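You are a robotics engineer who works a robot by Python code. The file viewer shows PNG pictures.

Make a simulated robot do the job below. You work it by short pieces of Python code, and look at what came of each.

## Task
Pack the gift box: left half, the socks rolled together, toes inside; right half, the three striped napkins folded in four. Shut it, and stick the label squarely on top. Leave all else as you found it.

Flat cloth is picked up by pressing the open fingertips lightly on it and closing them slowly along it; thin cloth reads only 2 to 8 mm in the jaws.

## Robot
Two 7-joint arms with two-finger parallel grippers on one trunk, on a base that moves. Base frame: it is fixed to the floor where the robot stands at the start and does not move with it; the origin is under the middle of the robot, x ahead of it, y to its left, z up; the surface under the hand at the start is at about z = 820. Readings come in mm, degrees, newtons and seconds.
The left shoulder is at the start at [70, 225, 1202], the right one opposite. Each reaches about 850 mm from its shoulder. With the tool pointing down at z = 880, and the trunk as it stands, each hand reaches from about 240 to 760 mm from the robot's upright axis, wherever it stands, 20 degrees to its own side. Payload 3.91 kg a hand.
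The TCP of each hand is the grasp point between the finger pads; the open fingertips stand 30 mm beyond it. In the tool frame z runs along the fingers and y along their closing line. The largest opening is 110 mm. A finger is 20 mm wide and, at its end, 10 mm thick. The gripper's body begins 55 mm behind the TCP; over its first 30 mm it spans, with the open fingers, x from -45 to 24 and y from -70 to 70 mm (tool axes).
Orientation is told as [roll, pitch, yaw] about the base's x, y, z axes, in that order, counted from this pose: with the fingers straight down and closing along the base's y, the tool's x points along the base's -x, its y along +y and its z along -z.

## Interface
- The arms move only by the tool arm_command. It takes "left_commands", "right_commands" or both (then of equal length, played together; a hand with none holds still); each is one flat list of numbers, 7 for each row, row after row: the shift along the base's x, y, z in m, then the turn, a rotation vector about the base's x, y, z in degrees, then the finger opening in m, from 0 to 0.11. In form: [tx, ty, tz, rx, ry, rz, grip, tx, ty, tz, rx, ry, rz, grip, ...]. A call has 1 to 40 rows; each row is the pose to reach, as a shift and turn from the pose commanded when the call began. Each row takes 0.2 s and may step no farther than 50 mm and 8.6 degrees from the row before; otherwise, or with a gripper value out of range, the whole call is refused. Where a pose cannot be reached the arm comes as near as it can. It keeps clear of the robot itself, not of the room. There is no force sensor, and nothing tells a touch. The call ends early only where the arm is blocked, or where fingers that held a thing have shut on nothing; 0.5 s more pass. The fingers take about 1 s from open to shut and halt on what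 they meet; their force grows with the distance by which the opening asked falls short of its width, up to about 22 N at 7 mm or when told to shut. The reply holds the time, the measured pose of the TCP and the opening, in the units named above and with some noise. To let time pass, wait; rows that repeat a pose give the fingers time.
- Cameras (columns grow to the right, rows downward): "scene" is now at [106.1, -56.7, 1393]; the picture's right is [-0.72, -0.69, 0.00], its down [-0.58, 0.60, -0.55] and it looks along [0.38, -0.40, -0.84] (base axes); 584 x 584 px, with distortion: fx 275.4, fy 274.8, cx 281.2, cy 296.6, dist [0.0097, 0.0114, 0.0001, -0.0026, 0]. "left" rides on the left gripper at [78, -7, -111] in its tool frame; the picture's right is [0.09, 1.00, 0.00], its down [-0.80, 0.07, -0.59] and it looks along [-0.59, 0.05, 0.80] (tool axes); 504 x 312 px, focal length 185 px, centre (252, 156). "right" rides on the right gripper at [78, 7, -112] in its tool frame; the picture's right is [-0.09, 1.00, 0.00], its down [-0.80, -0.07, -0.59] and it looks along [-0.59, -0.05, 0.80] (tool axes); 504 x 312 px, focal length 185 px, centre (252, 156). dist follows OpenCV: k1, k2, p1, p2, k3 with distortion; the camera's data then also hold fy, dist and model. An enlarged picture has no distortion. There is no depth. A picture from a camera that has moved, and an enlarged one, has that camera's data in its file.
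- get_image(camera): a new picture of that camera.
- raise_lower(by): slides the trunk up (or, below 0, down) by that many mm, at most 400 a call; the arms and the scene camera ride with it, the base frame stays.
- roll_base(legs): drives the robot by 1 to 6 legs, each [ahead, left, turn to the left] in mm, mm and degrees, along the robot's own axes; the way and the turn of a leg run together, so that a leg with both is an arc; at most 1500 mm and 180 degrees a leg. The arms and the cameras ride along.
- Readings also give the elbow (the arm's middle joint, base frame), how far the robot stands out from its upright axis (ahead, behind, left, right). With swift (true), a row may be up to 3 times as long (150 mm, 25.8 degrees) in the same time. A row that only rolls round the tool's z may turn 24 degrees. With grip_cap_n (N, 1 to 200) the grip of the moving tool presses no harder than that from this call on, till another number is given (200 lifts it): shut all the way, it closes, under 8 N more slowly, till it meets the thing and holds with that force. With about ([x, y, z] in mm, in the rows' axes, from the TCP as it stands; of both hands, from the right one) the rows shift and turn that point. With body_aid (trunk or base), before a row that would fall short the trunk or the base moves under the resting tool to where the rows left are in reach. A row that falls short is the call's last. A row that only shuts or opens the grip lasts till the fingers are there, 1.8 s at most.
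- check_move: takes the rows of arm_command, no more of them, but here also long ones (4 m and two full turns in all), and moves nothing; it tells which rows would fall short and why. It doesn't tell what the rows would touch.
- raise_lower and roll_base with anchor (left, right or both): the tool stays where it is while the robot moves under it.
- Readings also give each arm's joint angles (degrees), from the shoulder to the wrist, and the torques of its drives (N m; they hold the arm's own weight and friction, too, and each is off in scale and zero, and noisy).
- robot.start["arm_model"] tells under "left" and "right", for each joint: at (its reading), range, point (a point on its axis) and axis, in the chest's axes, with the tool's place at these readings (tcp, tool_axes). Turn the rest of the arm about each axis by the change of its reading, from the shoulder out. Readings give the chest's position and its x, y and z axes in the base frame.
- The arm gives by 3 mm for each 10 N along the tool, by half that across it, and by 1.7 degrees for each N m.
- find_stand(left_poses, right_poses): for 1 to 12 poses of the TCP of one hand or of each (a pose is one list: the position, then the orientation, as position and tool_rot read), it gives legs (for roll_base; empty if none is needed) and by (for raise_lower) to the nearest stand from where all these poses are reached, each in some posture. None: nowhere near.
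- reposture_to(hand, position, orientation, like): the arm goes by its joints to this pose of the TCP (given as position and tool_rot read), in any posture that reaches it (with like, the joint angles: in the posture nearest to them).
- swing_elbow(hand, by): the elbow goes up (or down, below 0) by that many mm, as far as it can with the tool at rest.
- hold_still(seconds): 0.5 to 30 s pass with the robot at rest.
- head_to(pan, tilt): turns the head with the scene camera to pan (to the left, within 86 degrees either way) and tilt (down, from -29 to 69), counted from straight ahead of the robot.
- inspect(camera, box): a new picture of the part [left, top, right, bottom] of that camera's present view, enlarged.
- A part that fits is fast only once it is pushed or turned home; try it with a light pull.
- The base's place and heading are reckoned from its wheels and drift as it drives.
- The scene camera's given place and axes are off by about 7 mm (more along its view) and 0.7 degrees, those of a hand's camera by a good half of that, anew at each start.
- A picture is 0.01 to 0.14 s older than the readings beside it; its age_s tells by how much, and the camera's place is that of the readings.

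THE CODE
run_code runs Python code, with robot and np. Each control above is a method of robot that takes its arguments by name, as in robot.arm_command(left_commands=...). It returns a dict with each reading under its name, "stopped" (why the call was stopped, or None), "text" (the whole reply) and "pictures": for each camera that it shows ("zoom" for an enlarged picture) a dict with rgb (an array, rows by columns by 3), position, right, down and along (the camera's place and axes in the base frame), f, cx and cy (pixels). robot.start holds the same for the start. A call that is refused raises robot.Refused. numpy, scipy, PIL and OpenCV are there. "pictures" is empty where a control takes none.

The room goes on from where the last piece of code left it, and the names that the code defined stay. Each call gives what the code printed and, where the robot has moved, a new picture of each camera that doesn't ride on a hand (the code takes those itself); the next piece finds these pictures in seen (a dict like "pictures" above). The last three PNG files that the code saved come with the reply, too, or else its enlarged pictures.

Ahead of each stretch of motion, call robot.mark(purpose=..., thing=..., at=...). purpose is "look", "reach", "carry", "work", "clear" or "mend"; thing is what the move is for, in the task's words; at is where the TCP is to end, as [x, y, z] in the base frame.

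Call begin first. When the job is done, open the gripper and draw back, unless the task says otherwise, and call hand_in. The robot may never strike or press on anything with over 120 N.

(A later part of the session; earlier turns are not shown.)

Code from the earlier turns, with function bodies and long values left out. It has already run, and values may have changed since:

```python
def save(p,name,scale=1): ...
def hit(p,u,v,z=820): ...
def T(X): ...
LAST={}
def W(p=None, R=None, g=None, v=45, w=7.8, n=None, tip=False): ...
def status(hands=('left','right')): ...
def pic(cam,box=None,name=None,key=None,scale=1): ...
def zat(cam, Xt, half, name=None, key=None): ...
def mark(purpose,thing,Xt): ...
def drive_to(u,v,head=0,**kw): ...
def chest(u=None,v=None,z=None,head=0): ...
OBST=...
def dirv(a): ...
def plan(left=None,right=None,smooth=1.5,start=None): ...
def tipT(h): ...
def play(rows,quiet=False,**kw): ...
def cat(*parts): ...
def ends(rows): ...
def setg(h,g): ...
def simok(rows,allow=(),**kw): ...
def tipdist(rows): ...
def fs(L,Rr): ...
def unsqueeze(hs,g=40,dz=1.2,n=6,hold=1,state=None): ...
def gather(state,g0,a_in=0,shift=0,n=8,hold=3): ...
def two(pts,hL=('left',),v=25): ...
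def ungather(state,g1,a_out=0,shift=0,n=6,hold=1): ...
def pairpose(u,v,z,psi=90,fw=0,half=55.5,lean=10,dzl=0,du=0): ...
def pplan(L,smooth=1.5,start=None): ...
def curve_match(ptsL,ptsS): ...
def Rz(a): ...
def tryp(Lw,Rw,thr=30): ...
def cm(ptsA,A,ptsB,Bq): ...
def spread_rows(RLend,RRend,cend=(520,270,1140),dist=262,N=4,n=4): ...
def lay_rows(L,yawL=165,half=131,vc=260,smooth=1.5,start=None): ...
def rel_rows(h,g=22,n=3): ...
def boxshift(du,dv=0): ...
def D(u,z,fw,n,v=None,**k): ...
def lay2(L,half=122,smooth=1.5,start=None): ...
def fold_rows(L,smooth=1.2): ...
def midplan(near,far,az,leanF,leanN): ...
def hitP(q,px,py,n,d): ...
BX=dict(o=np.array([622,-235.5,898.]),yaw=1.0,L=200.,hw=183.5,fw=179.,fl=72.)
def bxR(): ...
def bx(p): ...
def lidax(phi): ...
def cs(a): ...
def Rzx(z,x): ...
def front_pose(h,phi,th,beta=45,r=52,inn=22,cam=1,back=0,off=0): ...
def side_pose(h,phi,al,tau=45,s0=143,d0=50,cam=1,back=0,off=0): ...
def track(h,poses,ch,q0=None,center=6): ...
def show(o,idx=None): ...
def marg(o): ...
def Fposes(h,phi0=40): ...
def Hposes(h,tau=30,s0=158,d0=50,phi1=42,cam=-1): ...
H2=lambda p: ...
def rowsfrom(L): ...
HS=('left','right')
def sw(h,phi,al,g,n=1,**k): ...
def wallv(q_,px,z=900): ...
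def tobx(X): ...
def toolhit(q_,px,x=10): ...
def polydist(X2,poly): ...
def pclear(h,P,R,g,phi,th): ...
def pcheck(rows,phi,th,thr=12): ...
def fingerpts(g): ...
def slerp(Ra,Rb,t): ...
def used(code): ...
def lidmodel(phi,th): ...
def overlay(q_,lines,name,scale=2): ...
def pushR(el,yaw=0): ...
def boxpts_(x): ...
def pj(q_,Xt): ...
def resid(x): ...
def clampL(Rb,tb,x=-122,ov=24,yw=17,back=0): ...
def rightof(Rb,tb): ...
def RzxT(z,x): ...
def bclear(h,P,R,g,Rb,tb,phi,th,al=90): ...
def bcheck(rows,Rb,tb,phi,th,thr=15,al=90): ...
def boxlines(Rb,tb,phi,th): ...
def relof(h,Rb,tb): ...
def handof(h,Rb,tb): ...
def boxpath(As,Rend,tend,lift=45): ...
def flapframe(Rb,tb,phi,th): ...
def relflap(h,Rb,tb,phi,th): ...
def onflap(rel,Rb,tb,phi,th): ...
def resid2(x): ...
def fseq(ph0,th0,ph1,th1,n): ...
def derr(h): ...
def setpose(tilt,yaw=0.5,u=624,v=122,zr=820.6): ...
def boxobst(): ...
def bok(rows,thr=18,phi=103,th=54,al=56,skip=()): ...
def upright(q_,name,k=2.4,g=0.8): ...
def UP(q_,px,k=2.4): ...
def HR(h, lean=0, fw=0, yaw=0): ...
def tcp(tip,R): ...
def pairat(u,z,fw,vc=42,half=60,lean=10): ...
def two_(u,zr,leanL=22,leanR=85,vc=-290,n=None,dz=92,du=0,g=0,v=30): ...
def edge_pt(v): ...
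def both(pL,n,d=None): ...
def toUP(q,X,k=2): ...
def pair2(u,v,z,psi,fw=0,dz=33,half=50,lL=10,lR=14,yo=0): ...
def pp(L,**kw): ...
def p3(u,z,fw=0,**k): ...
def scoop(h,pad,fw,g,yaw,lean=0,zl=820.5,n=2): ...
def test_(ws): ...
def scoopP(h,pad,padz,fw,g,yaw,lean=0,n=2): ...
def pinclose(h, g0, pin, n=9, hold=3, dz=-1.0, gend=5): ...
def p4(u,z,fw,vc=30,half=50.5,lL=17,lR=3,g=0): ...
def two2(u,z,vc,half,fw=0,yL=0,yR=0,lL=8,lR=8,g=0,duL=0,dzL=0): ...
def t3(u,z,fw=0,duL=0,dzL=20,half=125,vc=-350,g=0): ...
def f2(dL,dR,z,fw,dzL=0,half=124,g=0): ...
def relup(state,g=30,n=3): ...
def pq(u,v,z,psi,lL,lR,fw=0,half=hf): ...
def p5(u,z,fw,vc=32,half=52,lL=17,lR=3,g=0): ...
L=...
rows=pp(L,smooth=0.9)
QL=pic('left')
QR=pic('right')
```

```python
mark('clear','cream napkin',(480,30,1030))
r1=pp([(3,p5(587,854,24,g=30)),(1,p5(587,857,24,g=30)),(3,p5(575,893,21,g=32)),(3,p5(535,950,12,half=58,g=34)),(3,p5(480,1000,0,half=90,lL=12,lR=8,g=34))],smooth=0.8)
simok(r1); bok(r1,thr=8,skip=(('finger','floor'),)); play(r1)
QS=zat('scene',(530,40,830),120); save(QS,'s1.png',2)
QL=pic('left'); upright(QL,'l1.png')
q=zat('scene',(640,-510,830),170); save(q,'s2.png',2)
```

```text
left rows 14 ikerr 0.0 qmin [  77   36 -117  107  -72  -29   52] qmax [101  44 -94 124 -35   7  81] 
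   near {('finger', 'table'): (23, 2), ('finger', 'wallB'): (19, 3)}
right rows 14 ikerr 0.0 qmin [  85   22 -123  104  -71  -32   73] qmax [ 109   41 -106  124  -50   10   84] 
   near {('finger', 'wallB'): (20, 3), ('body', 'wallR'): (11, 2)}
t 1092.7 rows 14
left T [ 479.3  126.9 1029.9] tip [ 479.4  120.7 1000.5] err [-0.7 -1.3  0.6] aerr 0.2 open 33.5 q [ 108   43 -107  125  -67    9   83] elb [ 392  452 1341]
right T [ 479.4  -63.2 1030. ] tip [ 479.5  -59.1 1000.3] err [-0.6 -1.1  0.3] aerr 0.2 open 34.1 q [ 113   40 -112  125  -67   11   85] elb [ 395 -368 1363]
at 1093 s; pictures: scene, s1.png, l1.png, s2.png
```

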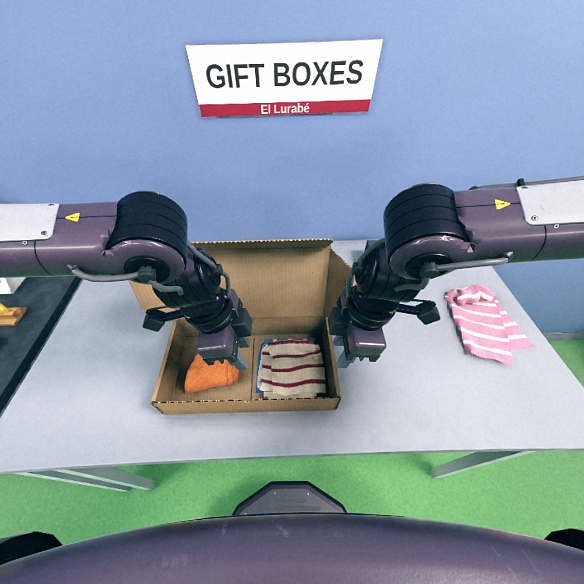

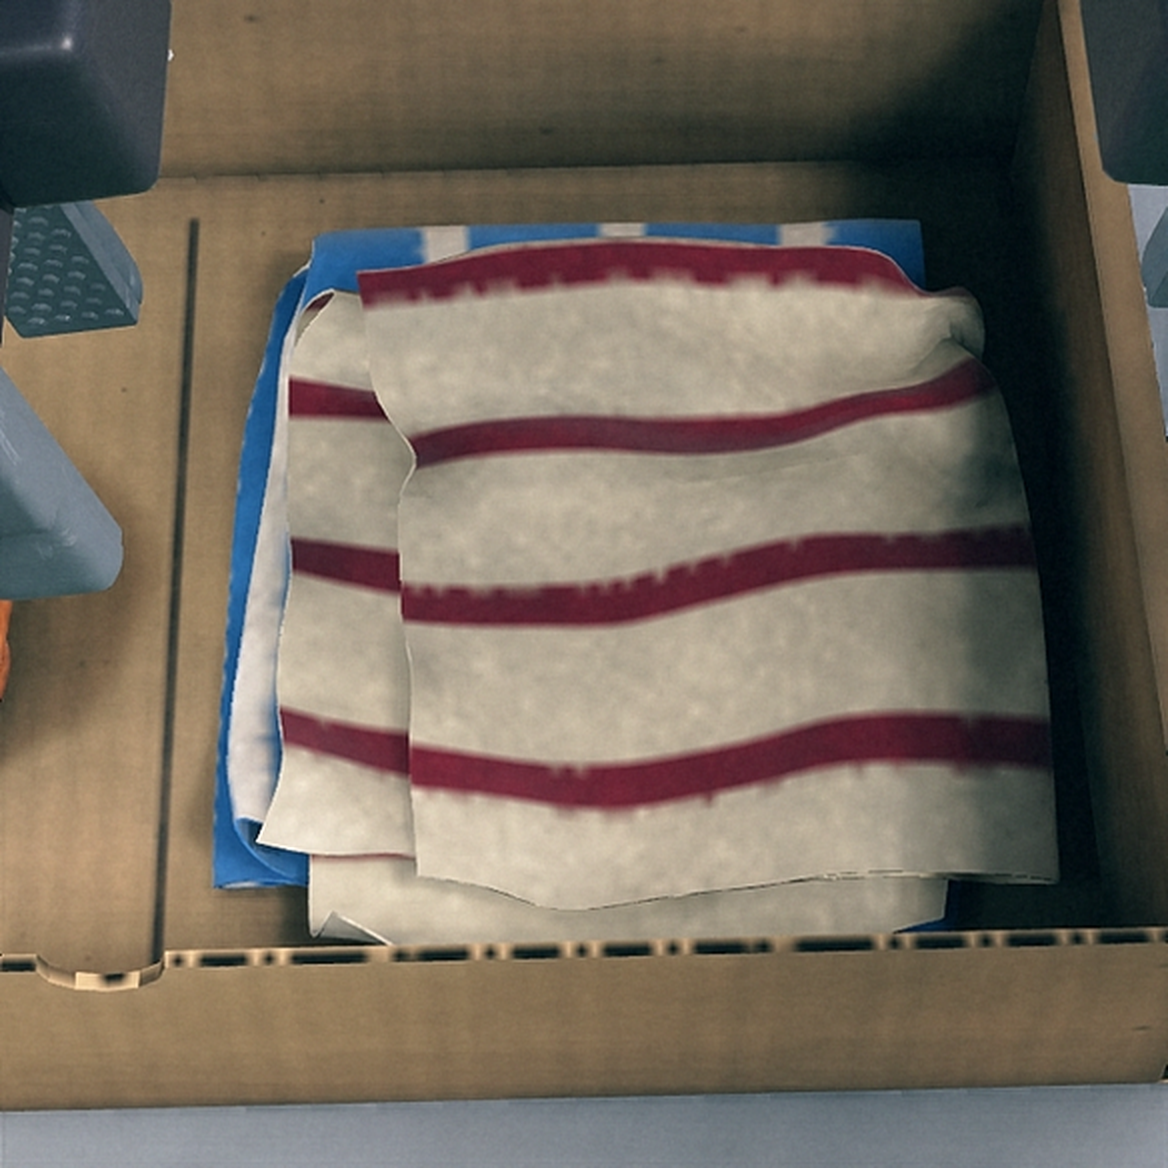

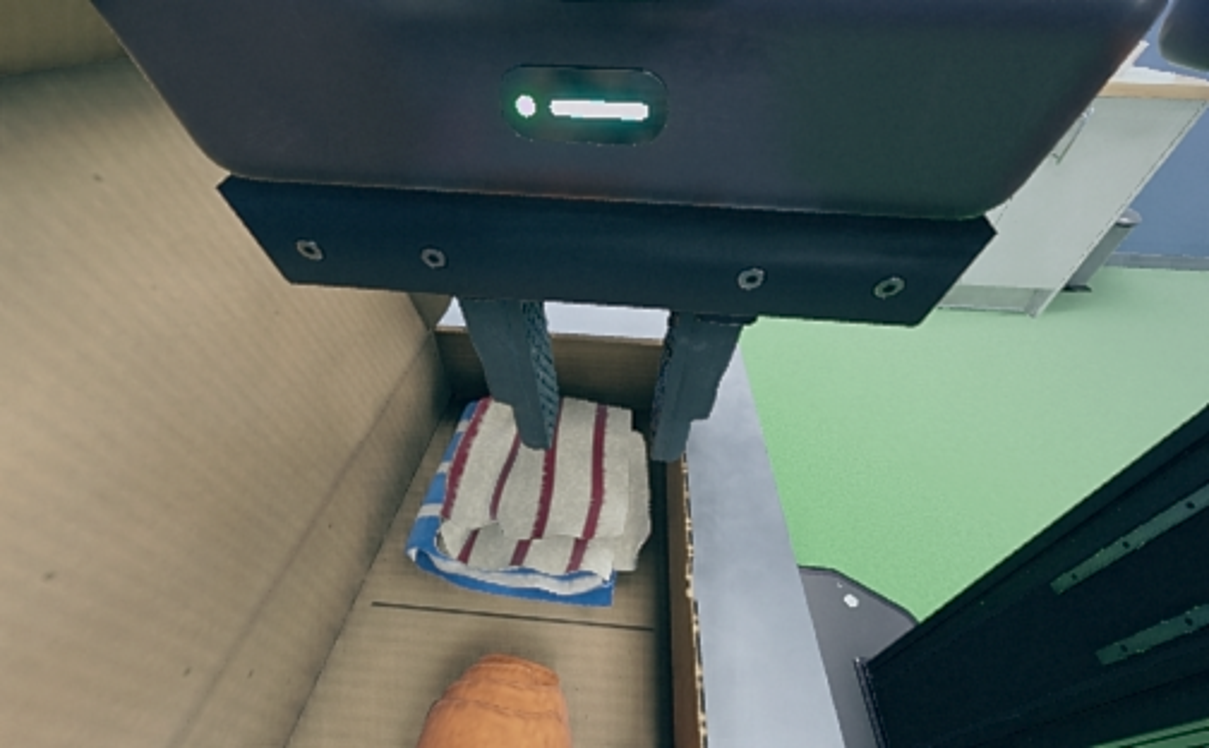

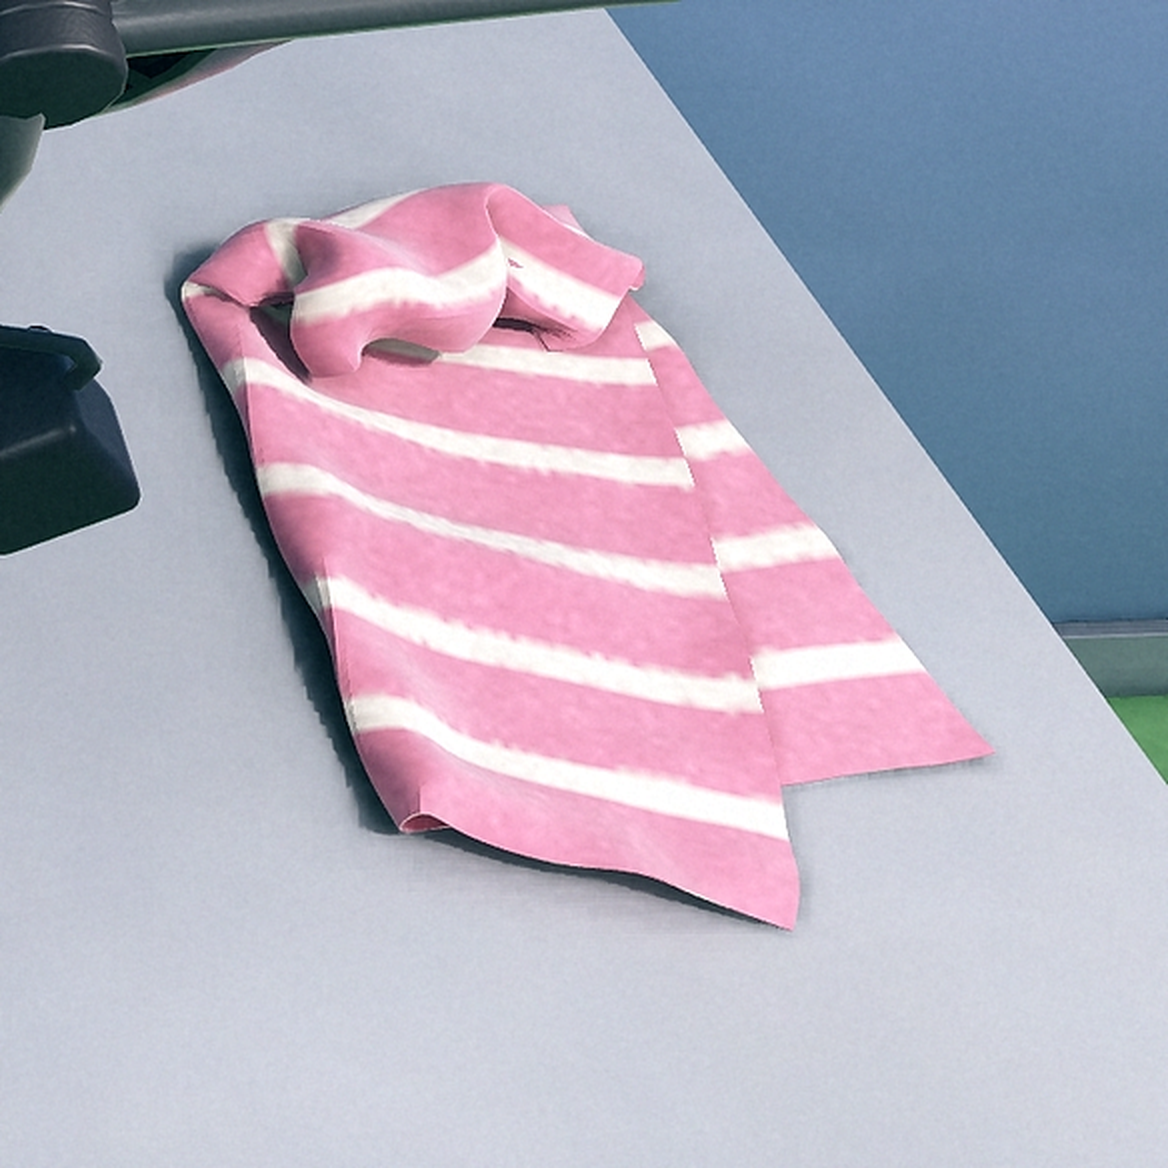

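```python
print([T(hit(q,*H2(p),821)).round() for p in [(795,930),(995,752),(405,828),(785,785)]])
mark('reach','pink napkin',(392,-430,1030))
drive_to(12,-430,0); setg('left',34); setg('right',34); status()
QS=zat('scene',(630,-510,830),150); save(QS,'s1.png',2)
QR=pic('right'); upright(QR,'r1.png')
```

```text
[array([ 535., -519.,  821.]), array([ 588., -603.,  821.]), array([ 567., -429.,  821.]), array([ 579., -539.,  821.])]
base [   9.5 -437.5    0. ] 0.0 None [440.0, 260.0, 490.0, 470.0]
left T [ 392.1 -342.8 1029.7] tip [ 392.2 -349.1 1000.4] err [0. 0. 0.] aerr 0.0 open 33.5 q [ 108   43 -107  125  -67    9   83] elb [ 305  -19 1341]
right T [ 391.7 -532.9 1030. ] tip [ 391.8 -528.8 1000.3] err [0. 0. 0.] aerr 0.0 open 34.1 q [ 113   40 -112  125  -67   11   85] elb [ 307 -839 1363]
at 1096 s; pictures: scene, s1.png, r1.png
```

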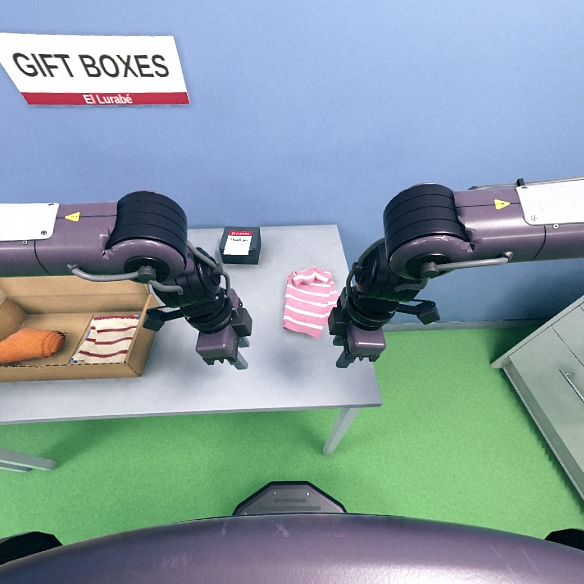

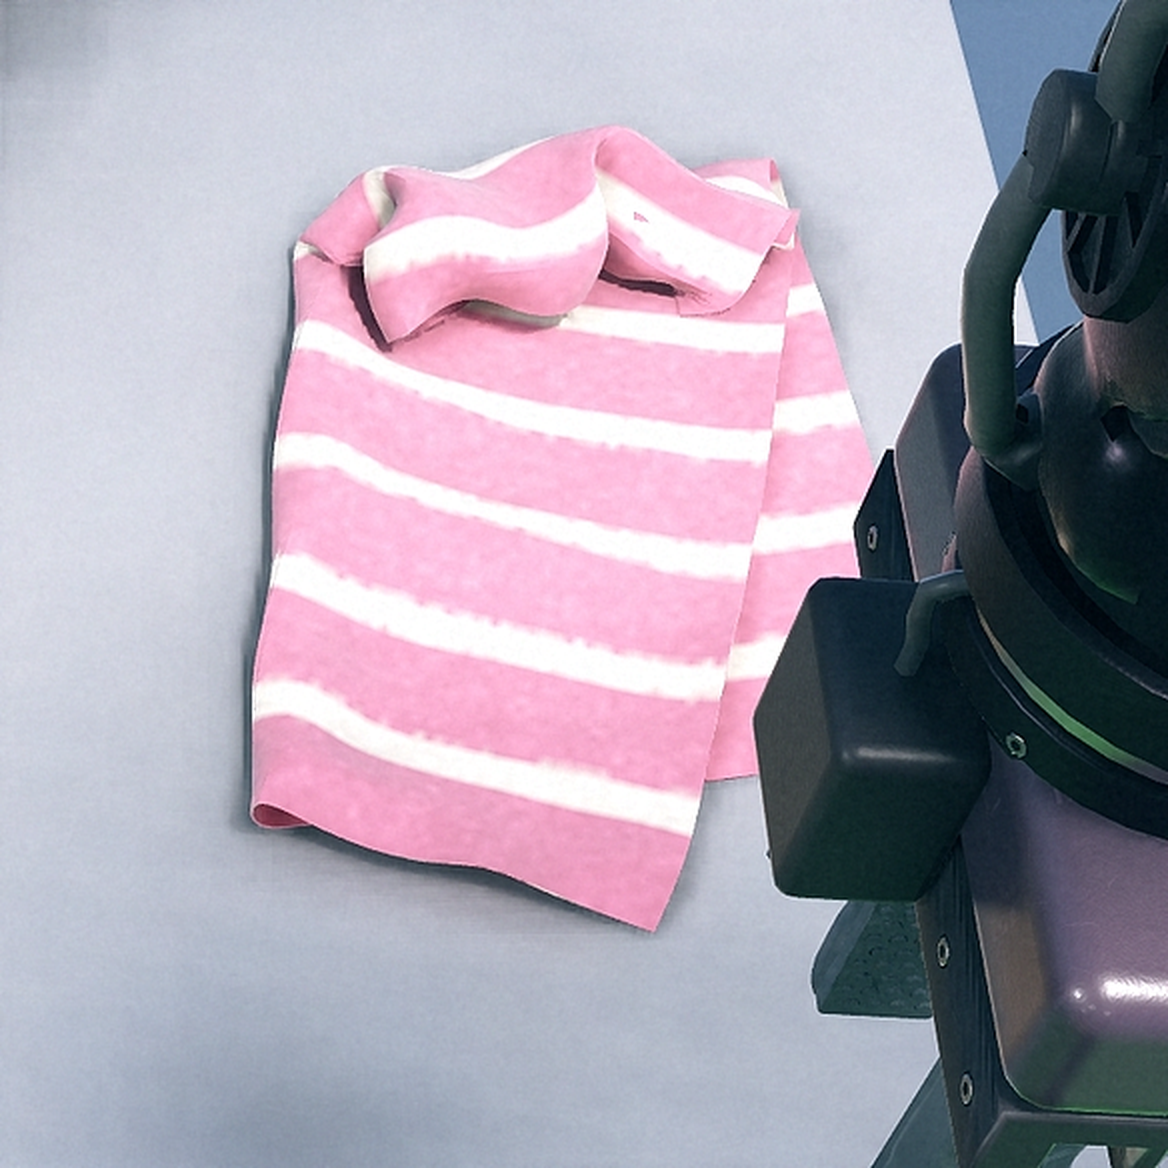

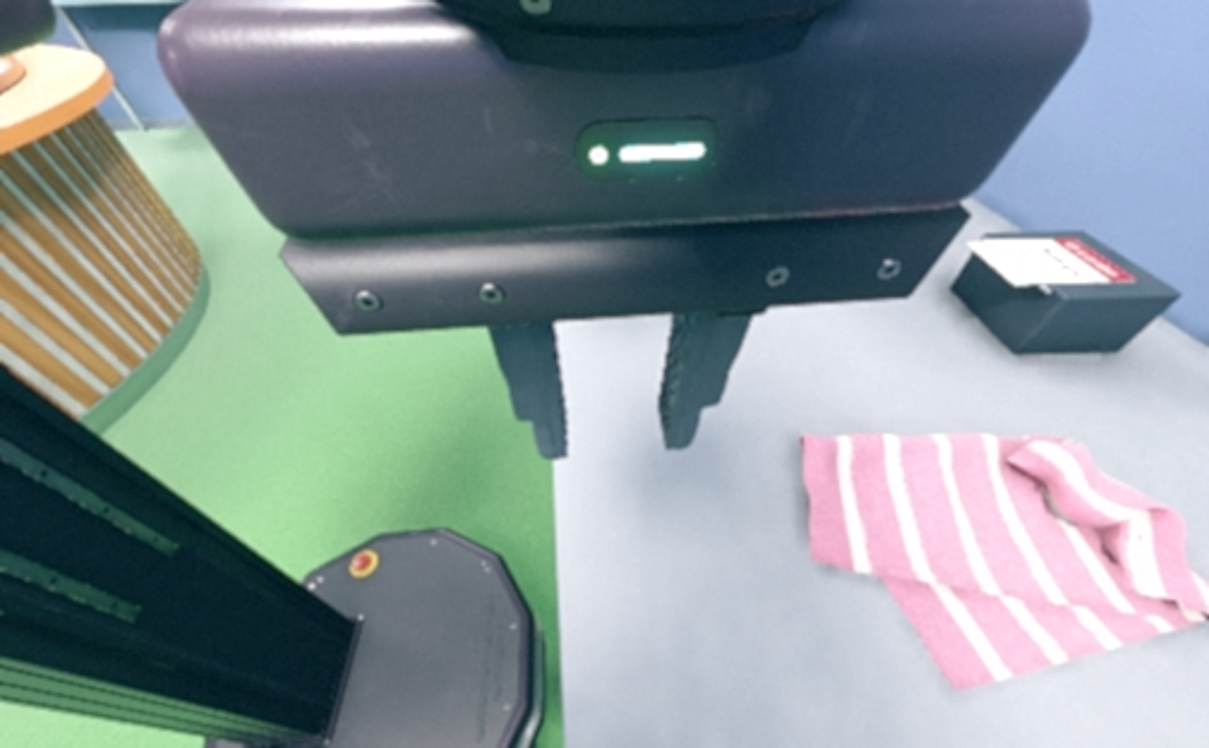

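```python
cU=T(hit(QS,*H2((655,932)),821)); hU=T(hit(QS,*H2((480,868)),823)); sU=T(hit(QS,*H2((722,700)),822))
print(cU.round(1),hU.round(1),sU.round(1),T(hit(QR,*UP(QR,(812,559)),821)).round(1))
cL=T(hit(QR,*UP(QR,(955,688)),821)); hL=T(hit(QR,*UP(QR,(880,578)),821)); sL=T(hit(QR,*UP(QR,(1100,652)),821)); print(cL.round(1),hL.round(1),sL.round(1))
azi=lambda d: float(np.degrees(np.arctan2(d[1],d[0])))
print(azi(hU-cU),azi(sU-cU),azi(hL-cL),azi(sL-cL))
yU=-20-180
pU=cU+15*dirv(70)+22*dirv(-20); pU[2]=0
Lw=[W((470,-400,960),HR('left',8,0,-70),34,tip=True,n=9),W((530,-475,915),HR('left',5,0,-138),34,tip=True,n=9),W((pU[0],pU[1],862),HR('left',3,0,yU),34,tip=True,n=9)]
Rw=[W((450,-660,975),HR('right',8,0,3),34,tip=True,n=9),W((540,-735,930),HR('right',5,0,8),34,tip=True,n=12),W(n=6)]
rows=plan(Lw,Rw,smooth=1.2); simok(rows); bok(rows); print(tipdist(rows))
```

```text
[ 533.1 -519.4  821. ] [ 550.4 -478.5  823. ] [ 599.5 -542.4  822. ] [ 533.5 -518.   821. ]
[ 584.4 -597.   821. ] [ 573.6 -534.6  821. ] [ 682.7 -588.2  821. ]
67.00353321059377 -19.183194815566978 99.8144186042406 5.1028618603796705
left rows 32 ikerr 1.6 qmin [  81  -21 -126   29  -76    8 -147] qmax [ 108   41 -108  123  -65   28   79] 
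   near {}
right rows 32 ikerr 0.0 qmin [  99   41 -116   83  -71   11   26] qmax [ 113   57 -112  124  -67   13   83] 
   near {}
[183, 191, 200, 209, 218, 226, 235, 244, 253, 260, 261, 261, 261, 261, 261, 261, 261, 261, 261, 261, 261, 260, 258, 254, 251, 247, 244, 241, 239, 236, 234, 233]
at 1096 s; pictures: scene
```

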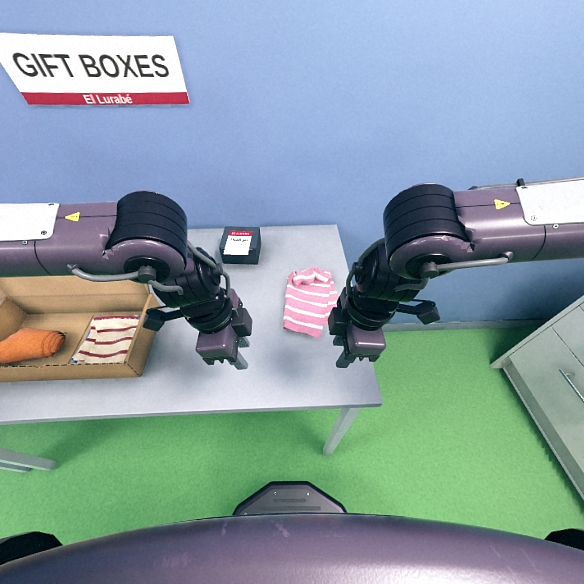

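```python
print(T(LAST['chest position']))
for ln in (3,-4,-8):
  for bu,bv,cz in [(9.5,-437.5,T(LAST['chest position'])[2]),(9.5,-437.5,1230),(9.5,-437.5,1200)]:
    Lw=[W((470,-400,960),HR('left',8,0,-70),34,tip=True,n=9),W((530,-475,915),HR('left',2,0,-138),34,tip=True,n=9),W((pU[0],pU[1],862),HR('left',ln,0,yU),34,tip=True,n=9),W((pU[0],pU[1],819.6),HR('left',ln,0,yU),34,tip=True,n=3)]
    rr=plan(Lw,None)['left']
    o=track('left',[(T(P),R) for P,R,g in rr],chest(bu,bv,cz))
    print(ln,cz,o[-1][0].round().astype(int).tolist(),int(marg(o)[0].min()),float(marg(o)[1]))
```

```text
[  16.62 -433.6  1276.1 ]
3 1276.1 [78, -21, -117, 29, -69, 11, -145] 2 7.5
3 1230 [83, -21, -116, 31, -74, 14, -144] 2 1.3
3 1200 [92, -20, -125, 41, -69, 26, -134] 3 0.0
-4 1276.1 [81, -19, -126, 33, -60, 25, -139] 4 0.0
-4 1230 [88, -15, -122, 42, -63, 24, -136] 8 0.0
-4 1200 [92, -13, -122, 47, -64, 26, -134] 10 0.0
-8 1276.1 [81, -15, -124, 36, -58, 25, -139] 8 0.0
-8 1230 [88, -12, -121, 45, -60, 25, -136] 11 0.0
-8 1200 [92, -10, -120, 50, -61, 27, -134] 13 0.0
at 1096 s; pictures: none, as the robot has not moved
```

```python
RU=HR('left',-7,0,yU)
pU=cU+14*dirv(70)+22*dirv(-20); pU[2]=0
Lw=[W((470,-400,960),HR('left',6,0,-68),34,tip=True,n=9),W((528,-472,905),HR('left',0,0,-136),34,tip=True,n=9),W((pU[0],pU[1],838),RU,34,tip=True,n=9)]
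Rw=[W((450,-660,975),HR('right',8,0,3),34,tip=True,n=9),W((560,-730,915),HR('right',3,0,8),34,tip=True,n=16)]
rows=plan(Lw,Rw,smooth=1.2); simok(rows); bok(rows)
mark('reach','pink napkin',(pU[0],pU[1],850))
play(rows)
QL=zat('left',(pU[0],pU[1],822),45); upright(QL,'l1.png',k=2.2)
```

```text
left rows 36 ikerr 0.0 qmin [  84  -15 -123   41  -66   10 -137] qmax [ 108   41 -108  123  -59   25   79] 
   near {('finger', 'table'): (19, 35)}
right rows 36 ikerr 0.0 qmin [  96   41 -116   77  -71   11   26] qmax [ 113   57 -112  124  -67   12   83] 
   near {}
t 1104.1 rows 36
left T [ 559.3 -510.6  867.6] tip [ 558.  -514.2  837.8] err [-0.5 -0.3 -0.2] aerr 0.4 open 33.5 q [  87  -12 -125   47  -56   26 -132] elb [ 370 -292 1250]
right T [ 560.5 -733.4  944.4] tip [ 560.2 -731.6  914.5] err [ 0.3 -1.9 -0.6] aerr 0.5 open 34.1 q [ 103   43 -124   80  -65   16   30] elb [ 308 -854 1316]
at 1104 s; pictures: scene, l1.png
```

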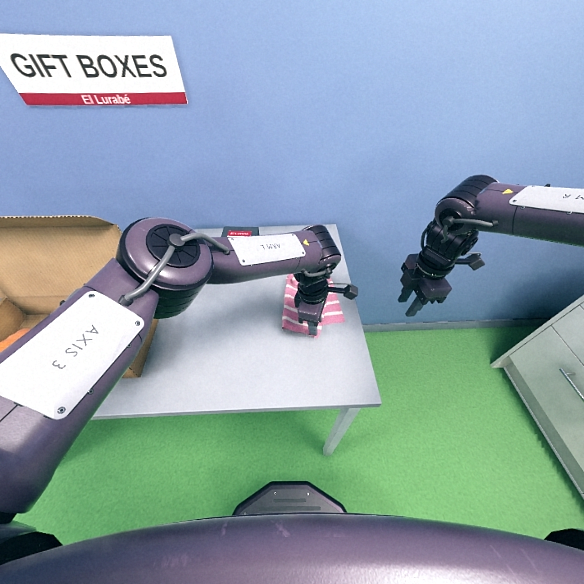

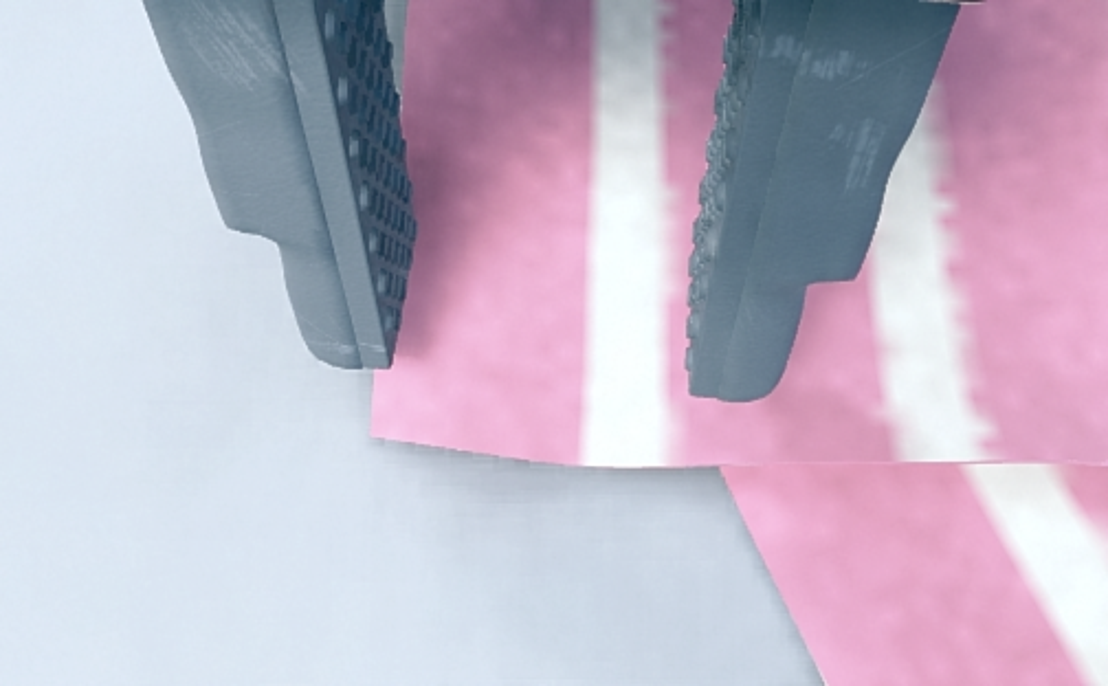

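```python
c_=T(hit(QL,*UP(QL,(372,436),2.2),821.3)); h_=T(hit(QL,*UP(QL,(403,200),2.2),821.5)); s_=T(hit(QL,*UP(QL,(720,466),2.2),822))
print(c_.round(1),azi(h_-c_),azi(s_-c_))
dh=dirv(70); ds=dirv(-20)
hem=c_+ (h_-c_)/((h_-c_)@dh)*22
pU=c_+14*dh+((hem-c_)@ds+5+17)*ds; pU[2]=0; print(pU.round(1),tipT('left').round(1))
r1=plan([W(pU+[0,0,828],RU,34,tip=True,n=2),W(pU+[0,0,820.6],RU,34,tip=True,n=2),W(n=1)],None,smooth=0.3)
simok(r1,allow=('table',)); play(r1)
QL=zat('left',(pU[0],pU[1],822),40); upright(QL,'l1.png',k=2.2)
```

```text
[ 533.  -519.7  821.3] 71.36357386092097 -20.34091199660861
[ 557.9 -513.9    0. ] [ 558.6 -513.7  838. ]
left rows 6 ikerr 0.0 qmin [  82  -15 -125   39  -59   23 -139] qmax [  85  -14 -122   43  -57   25 -135] 
   near {('finger', 'table'): (1, 4)}
t 1105.3 rows 6
left T [ 559.2 -511.5  852.8] tip [ 558. -515.  823.] err [-0.  -1.   2.4] aerr 0.3 open 33.5 q [  85  -14 -127   44  -54   26 -133] elb [ 367 -298 1239]
at 1105 s; pictures: scene, l1.png
```

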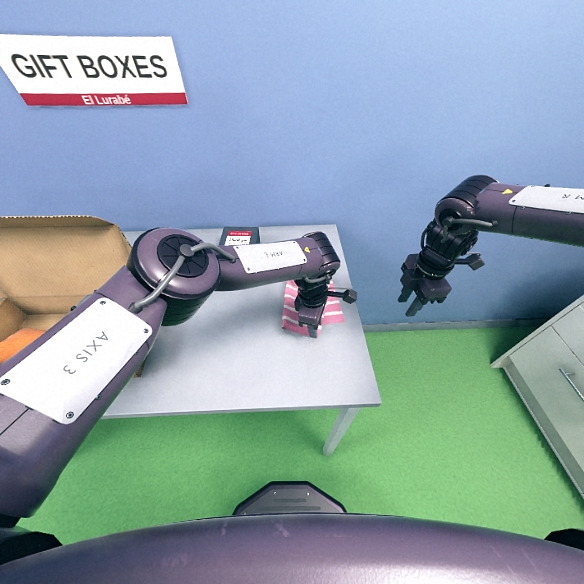

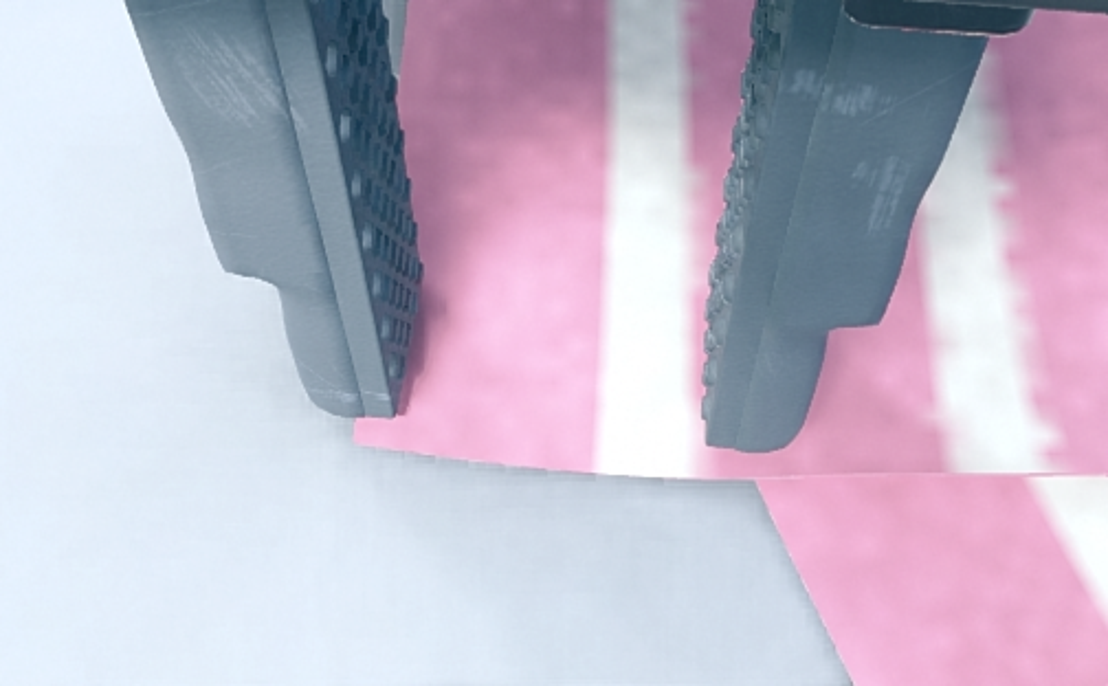

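```python
RU2=HR('left',-7,-1.4,yU)
r1=plan([W(pU+[0,0,820.9],RU2,34,tip=True,n=1)],None,smooth=0.1)
r2={'left':gather(ends(r1)['left'],34,-20,13,n=9,hold=2)}
play(cat(r1,r2),grip_cap_n=22); setg('left',0)
QL=zat('left',(pU[0]+12,pU[1]-4,824),36); upright(QL,'l1.png',k=2.2)
```

```text
t 1108.6 rows 13
left T [ 570.8 -515.8  852.7] tip [ 570.3 -519.4  822.9] err [ 0.1 -1.1  2. ] aerr 0.2 open 1.9 q [  84  -16 -128   40  -53   27 -134] elb [ 363 -307 1234]
at 1109 s; pictures: scene, l1.png
```

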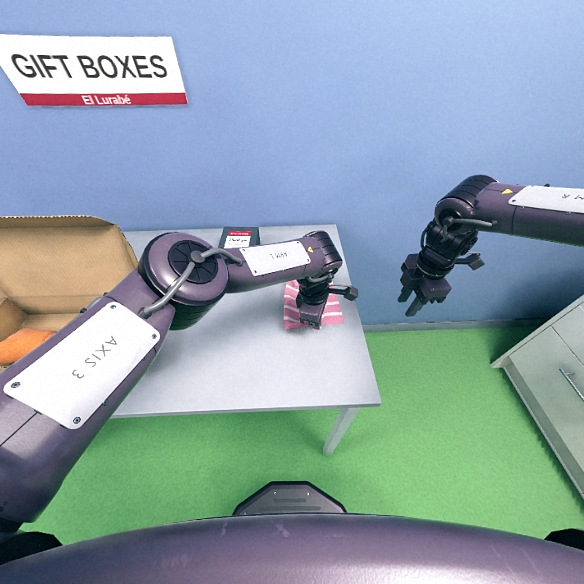

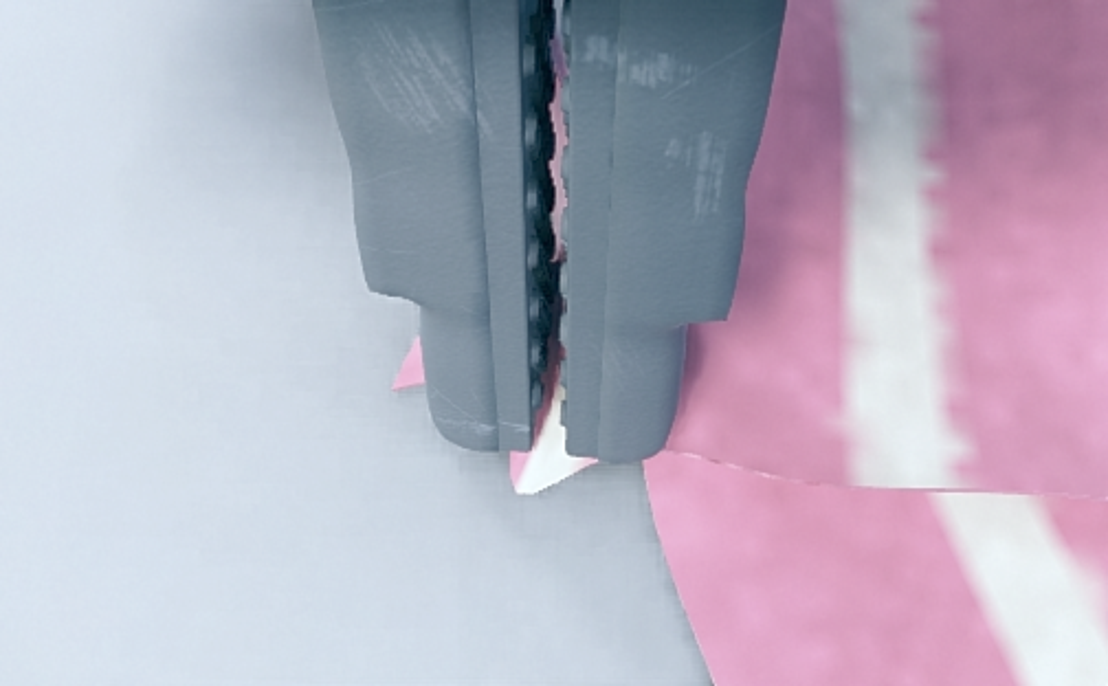

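```python
mark('work','pink napkin',(545,-375,950))
Lw=[W((569,-517,842),HR('left',-7,-1,-198),0,tip=True,n=2),W((563,-495,888),HR('left',-4,0,-170),0,tip=True,n=4)]
rows=plan(Lw,None,smooth=0.7); simok(rows,allow=('table',)); play(rows)
QL=pic('left'); upright(QL,'l1.png')
QS=zat('scene',(630,-510,830),150); save(QS,'s1.png',2)
```

```text
left rows 7 ikerr 0.0 qmin [  83  -16 -127   37  -69   13 -135] qmax [  88   -7 -111   51  -55   27 -109] 
   near {('finger', 'table'): (8, 0)}
t 1110.6 rows 7
left T [ 562.2 -494.   917.9] tip [ 562.4 -496.   888. ] err [-0.5 -1.1 -0. ] aerr 0.4 open 1.9 q [  91   -7 -115   55  -66   16 -105] elb [ 377 -264 1273]
at 1111 s; pictures: scene, l1.png, s1.png
```

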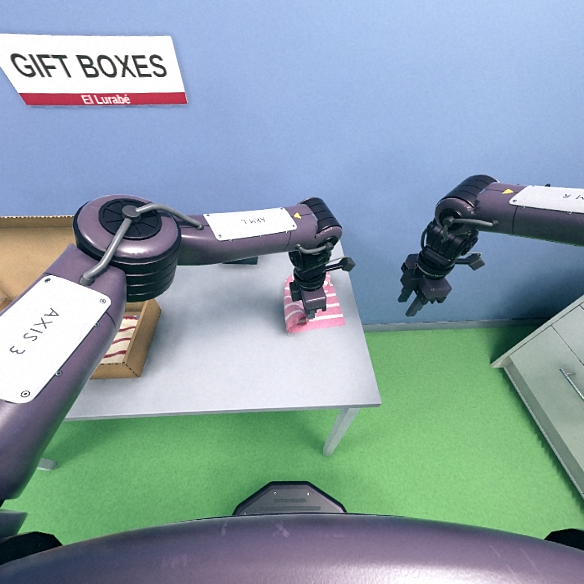

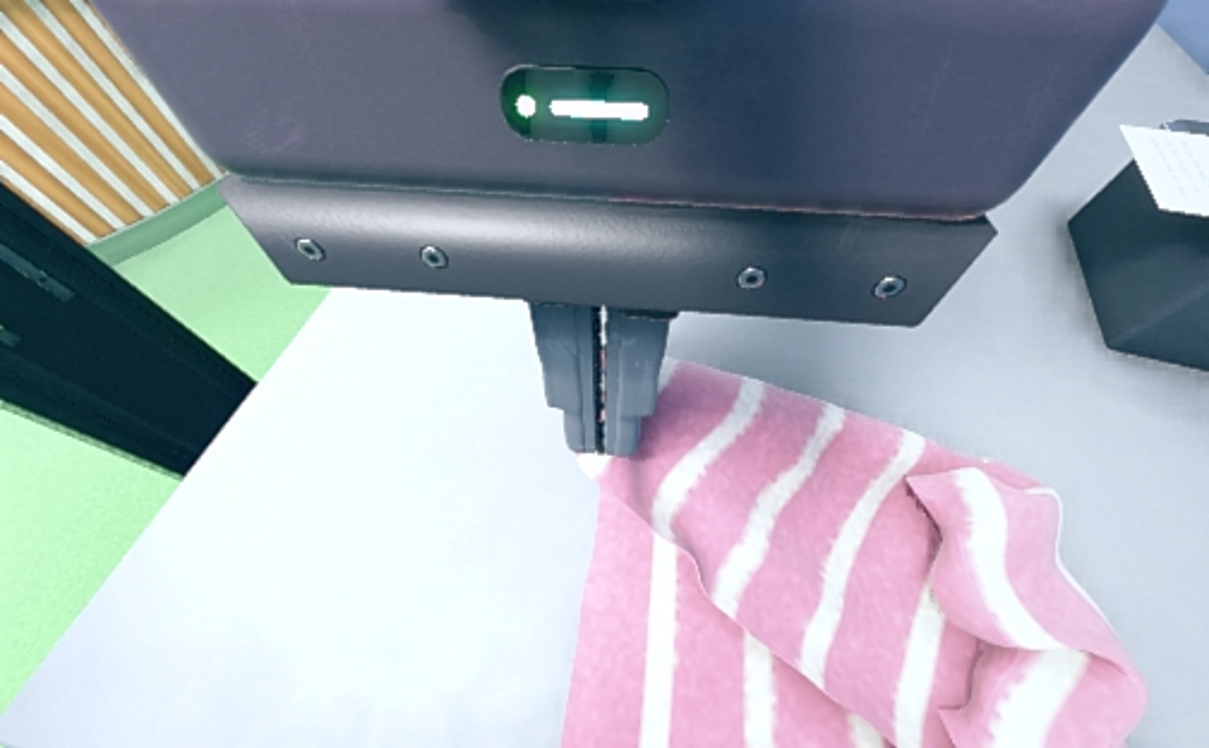

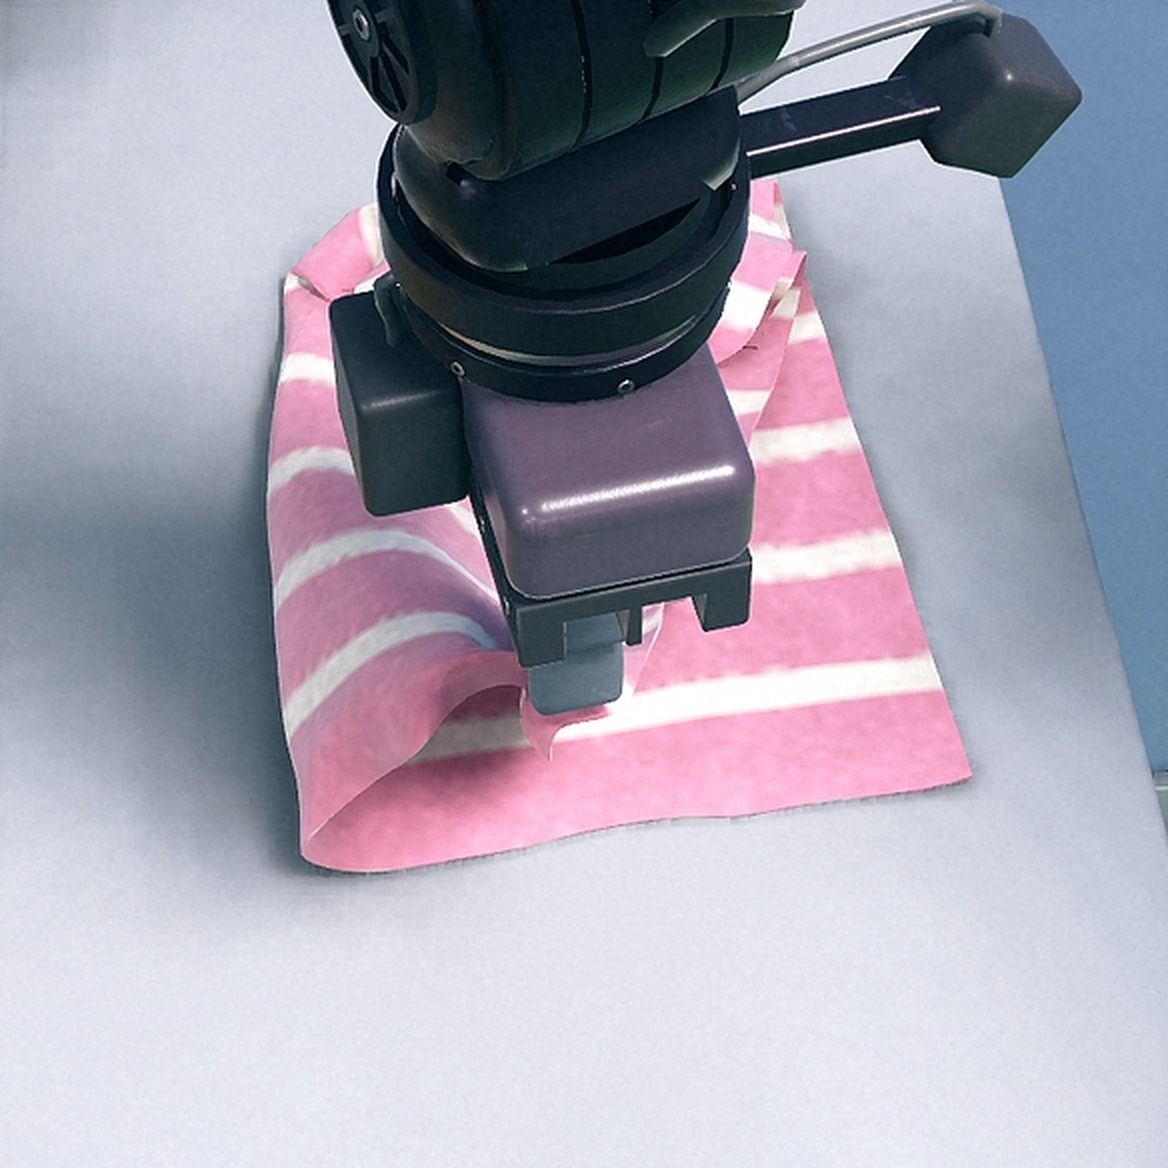

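```python
cL=T(hit(QS,*H2((971,777)),821)); print(cL.round(1))
pR=cL+14*dirv(98)+22*dirv(8); pR[2]=0
RRc=HR('right',3,0,8)
Lw=[W((575,-450,920),HR('left',2,0,-112),0,tip=True,n=7),W((585,-410,920),HR('left',6,0,-54),0,tip=True,n=7),W((590,-385,900),HR('left',8,0,2),0,tip=True,n=7)]
Rw=[W(n=7),W((585,-660,890),RRc,34,tip=True,n=7),W((pR[0],pR[1],842),RRc,34,tip=True,n=7)]
rows=plan(Lw,Rw,smooth=1.2); simok(rows); bok(rows); print(tipdist(rows))
mark('reach','pink napkin',(pR[0],pR[1],850))
play(rows)
QR=zat('right',(pR[0],pR[1],822),45); upright(QR,'r1.png',k=2.2)
QS=zat('scene',(630,-490,830),180); save(QS,'s1.png',2)
```

```text
[ 575.8 -601.4  821. ]
left rows 24 ikerr 0.0 qmin [  90   -7 -115   50  -75   12 -103] qmax [  94   13 -108   63  -67   24   54] 
   near {}
right rows 24 ikerr 0.0 qmin [  84   19 -121   59  -70    9   26] qmax [ 101   44 -110   79  -66   15   34] 
   near {('finger', 'table'): (23, 23)}
[239, 244, 250, 255, 261, 267, 273, 278, 278, 274, 270, 266, 263, 259, 255, 251, 245, 239, 233, 227, 221, 215, 210, 208]
t 1116.6 rows 24
left T [ 589.6 -382.7  929.3] tip [ 589.8 -386.8  899.6] err [-0.2 -1.9 -0.4] aerr 0.3 open 1.9 q [ 86  14 -99  63 -72   6  51] elb [ 376 -155 1251]
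right T [ 595.7 -588.1  871.6] tip [ 595.4 -586.3  841.7] err [-0.2 -2.1 -0.4] aerr 0.5 open 34.1 q [  89   19 -119   63  -60   15   39] elb [ 371 -743 1262]
at 1117 s; pictures: scene, r1.png, s1.png
```

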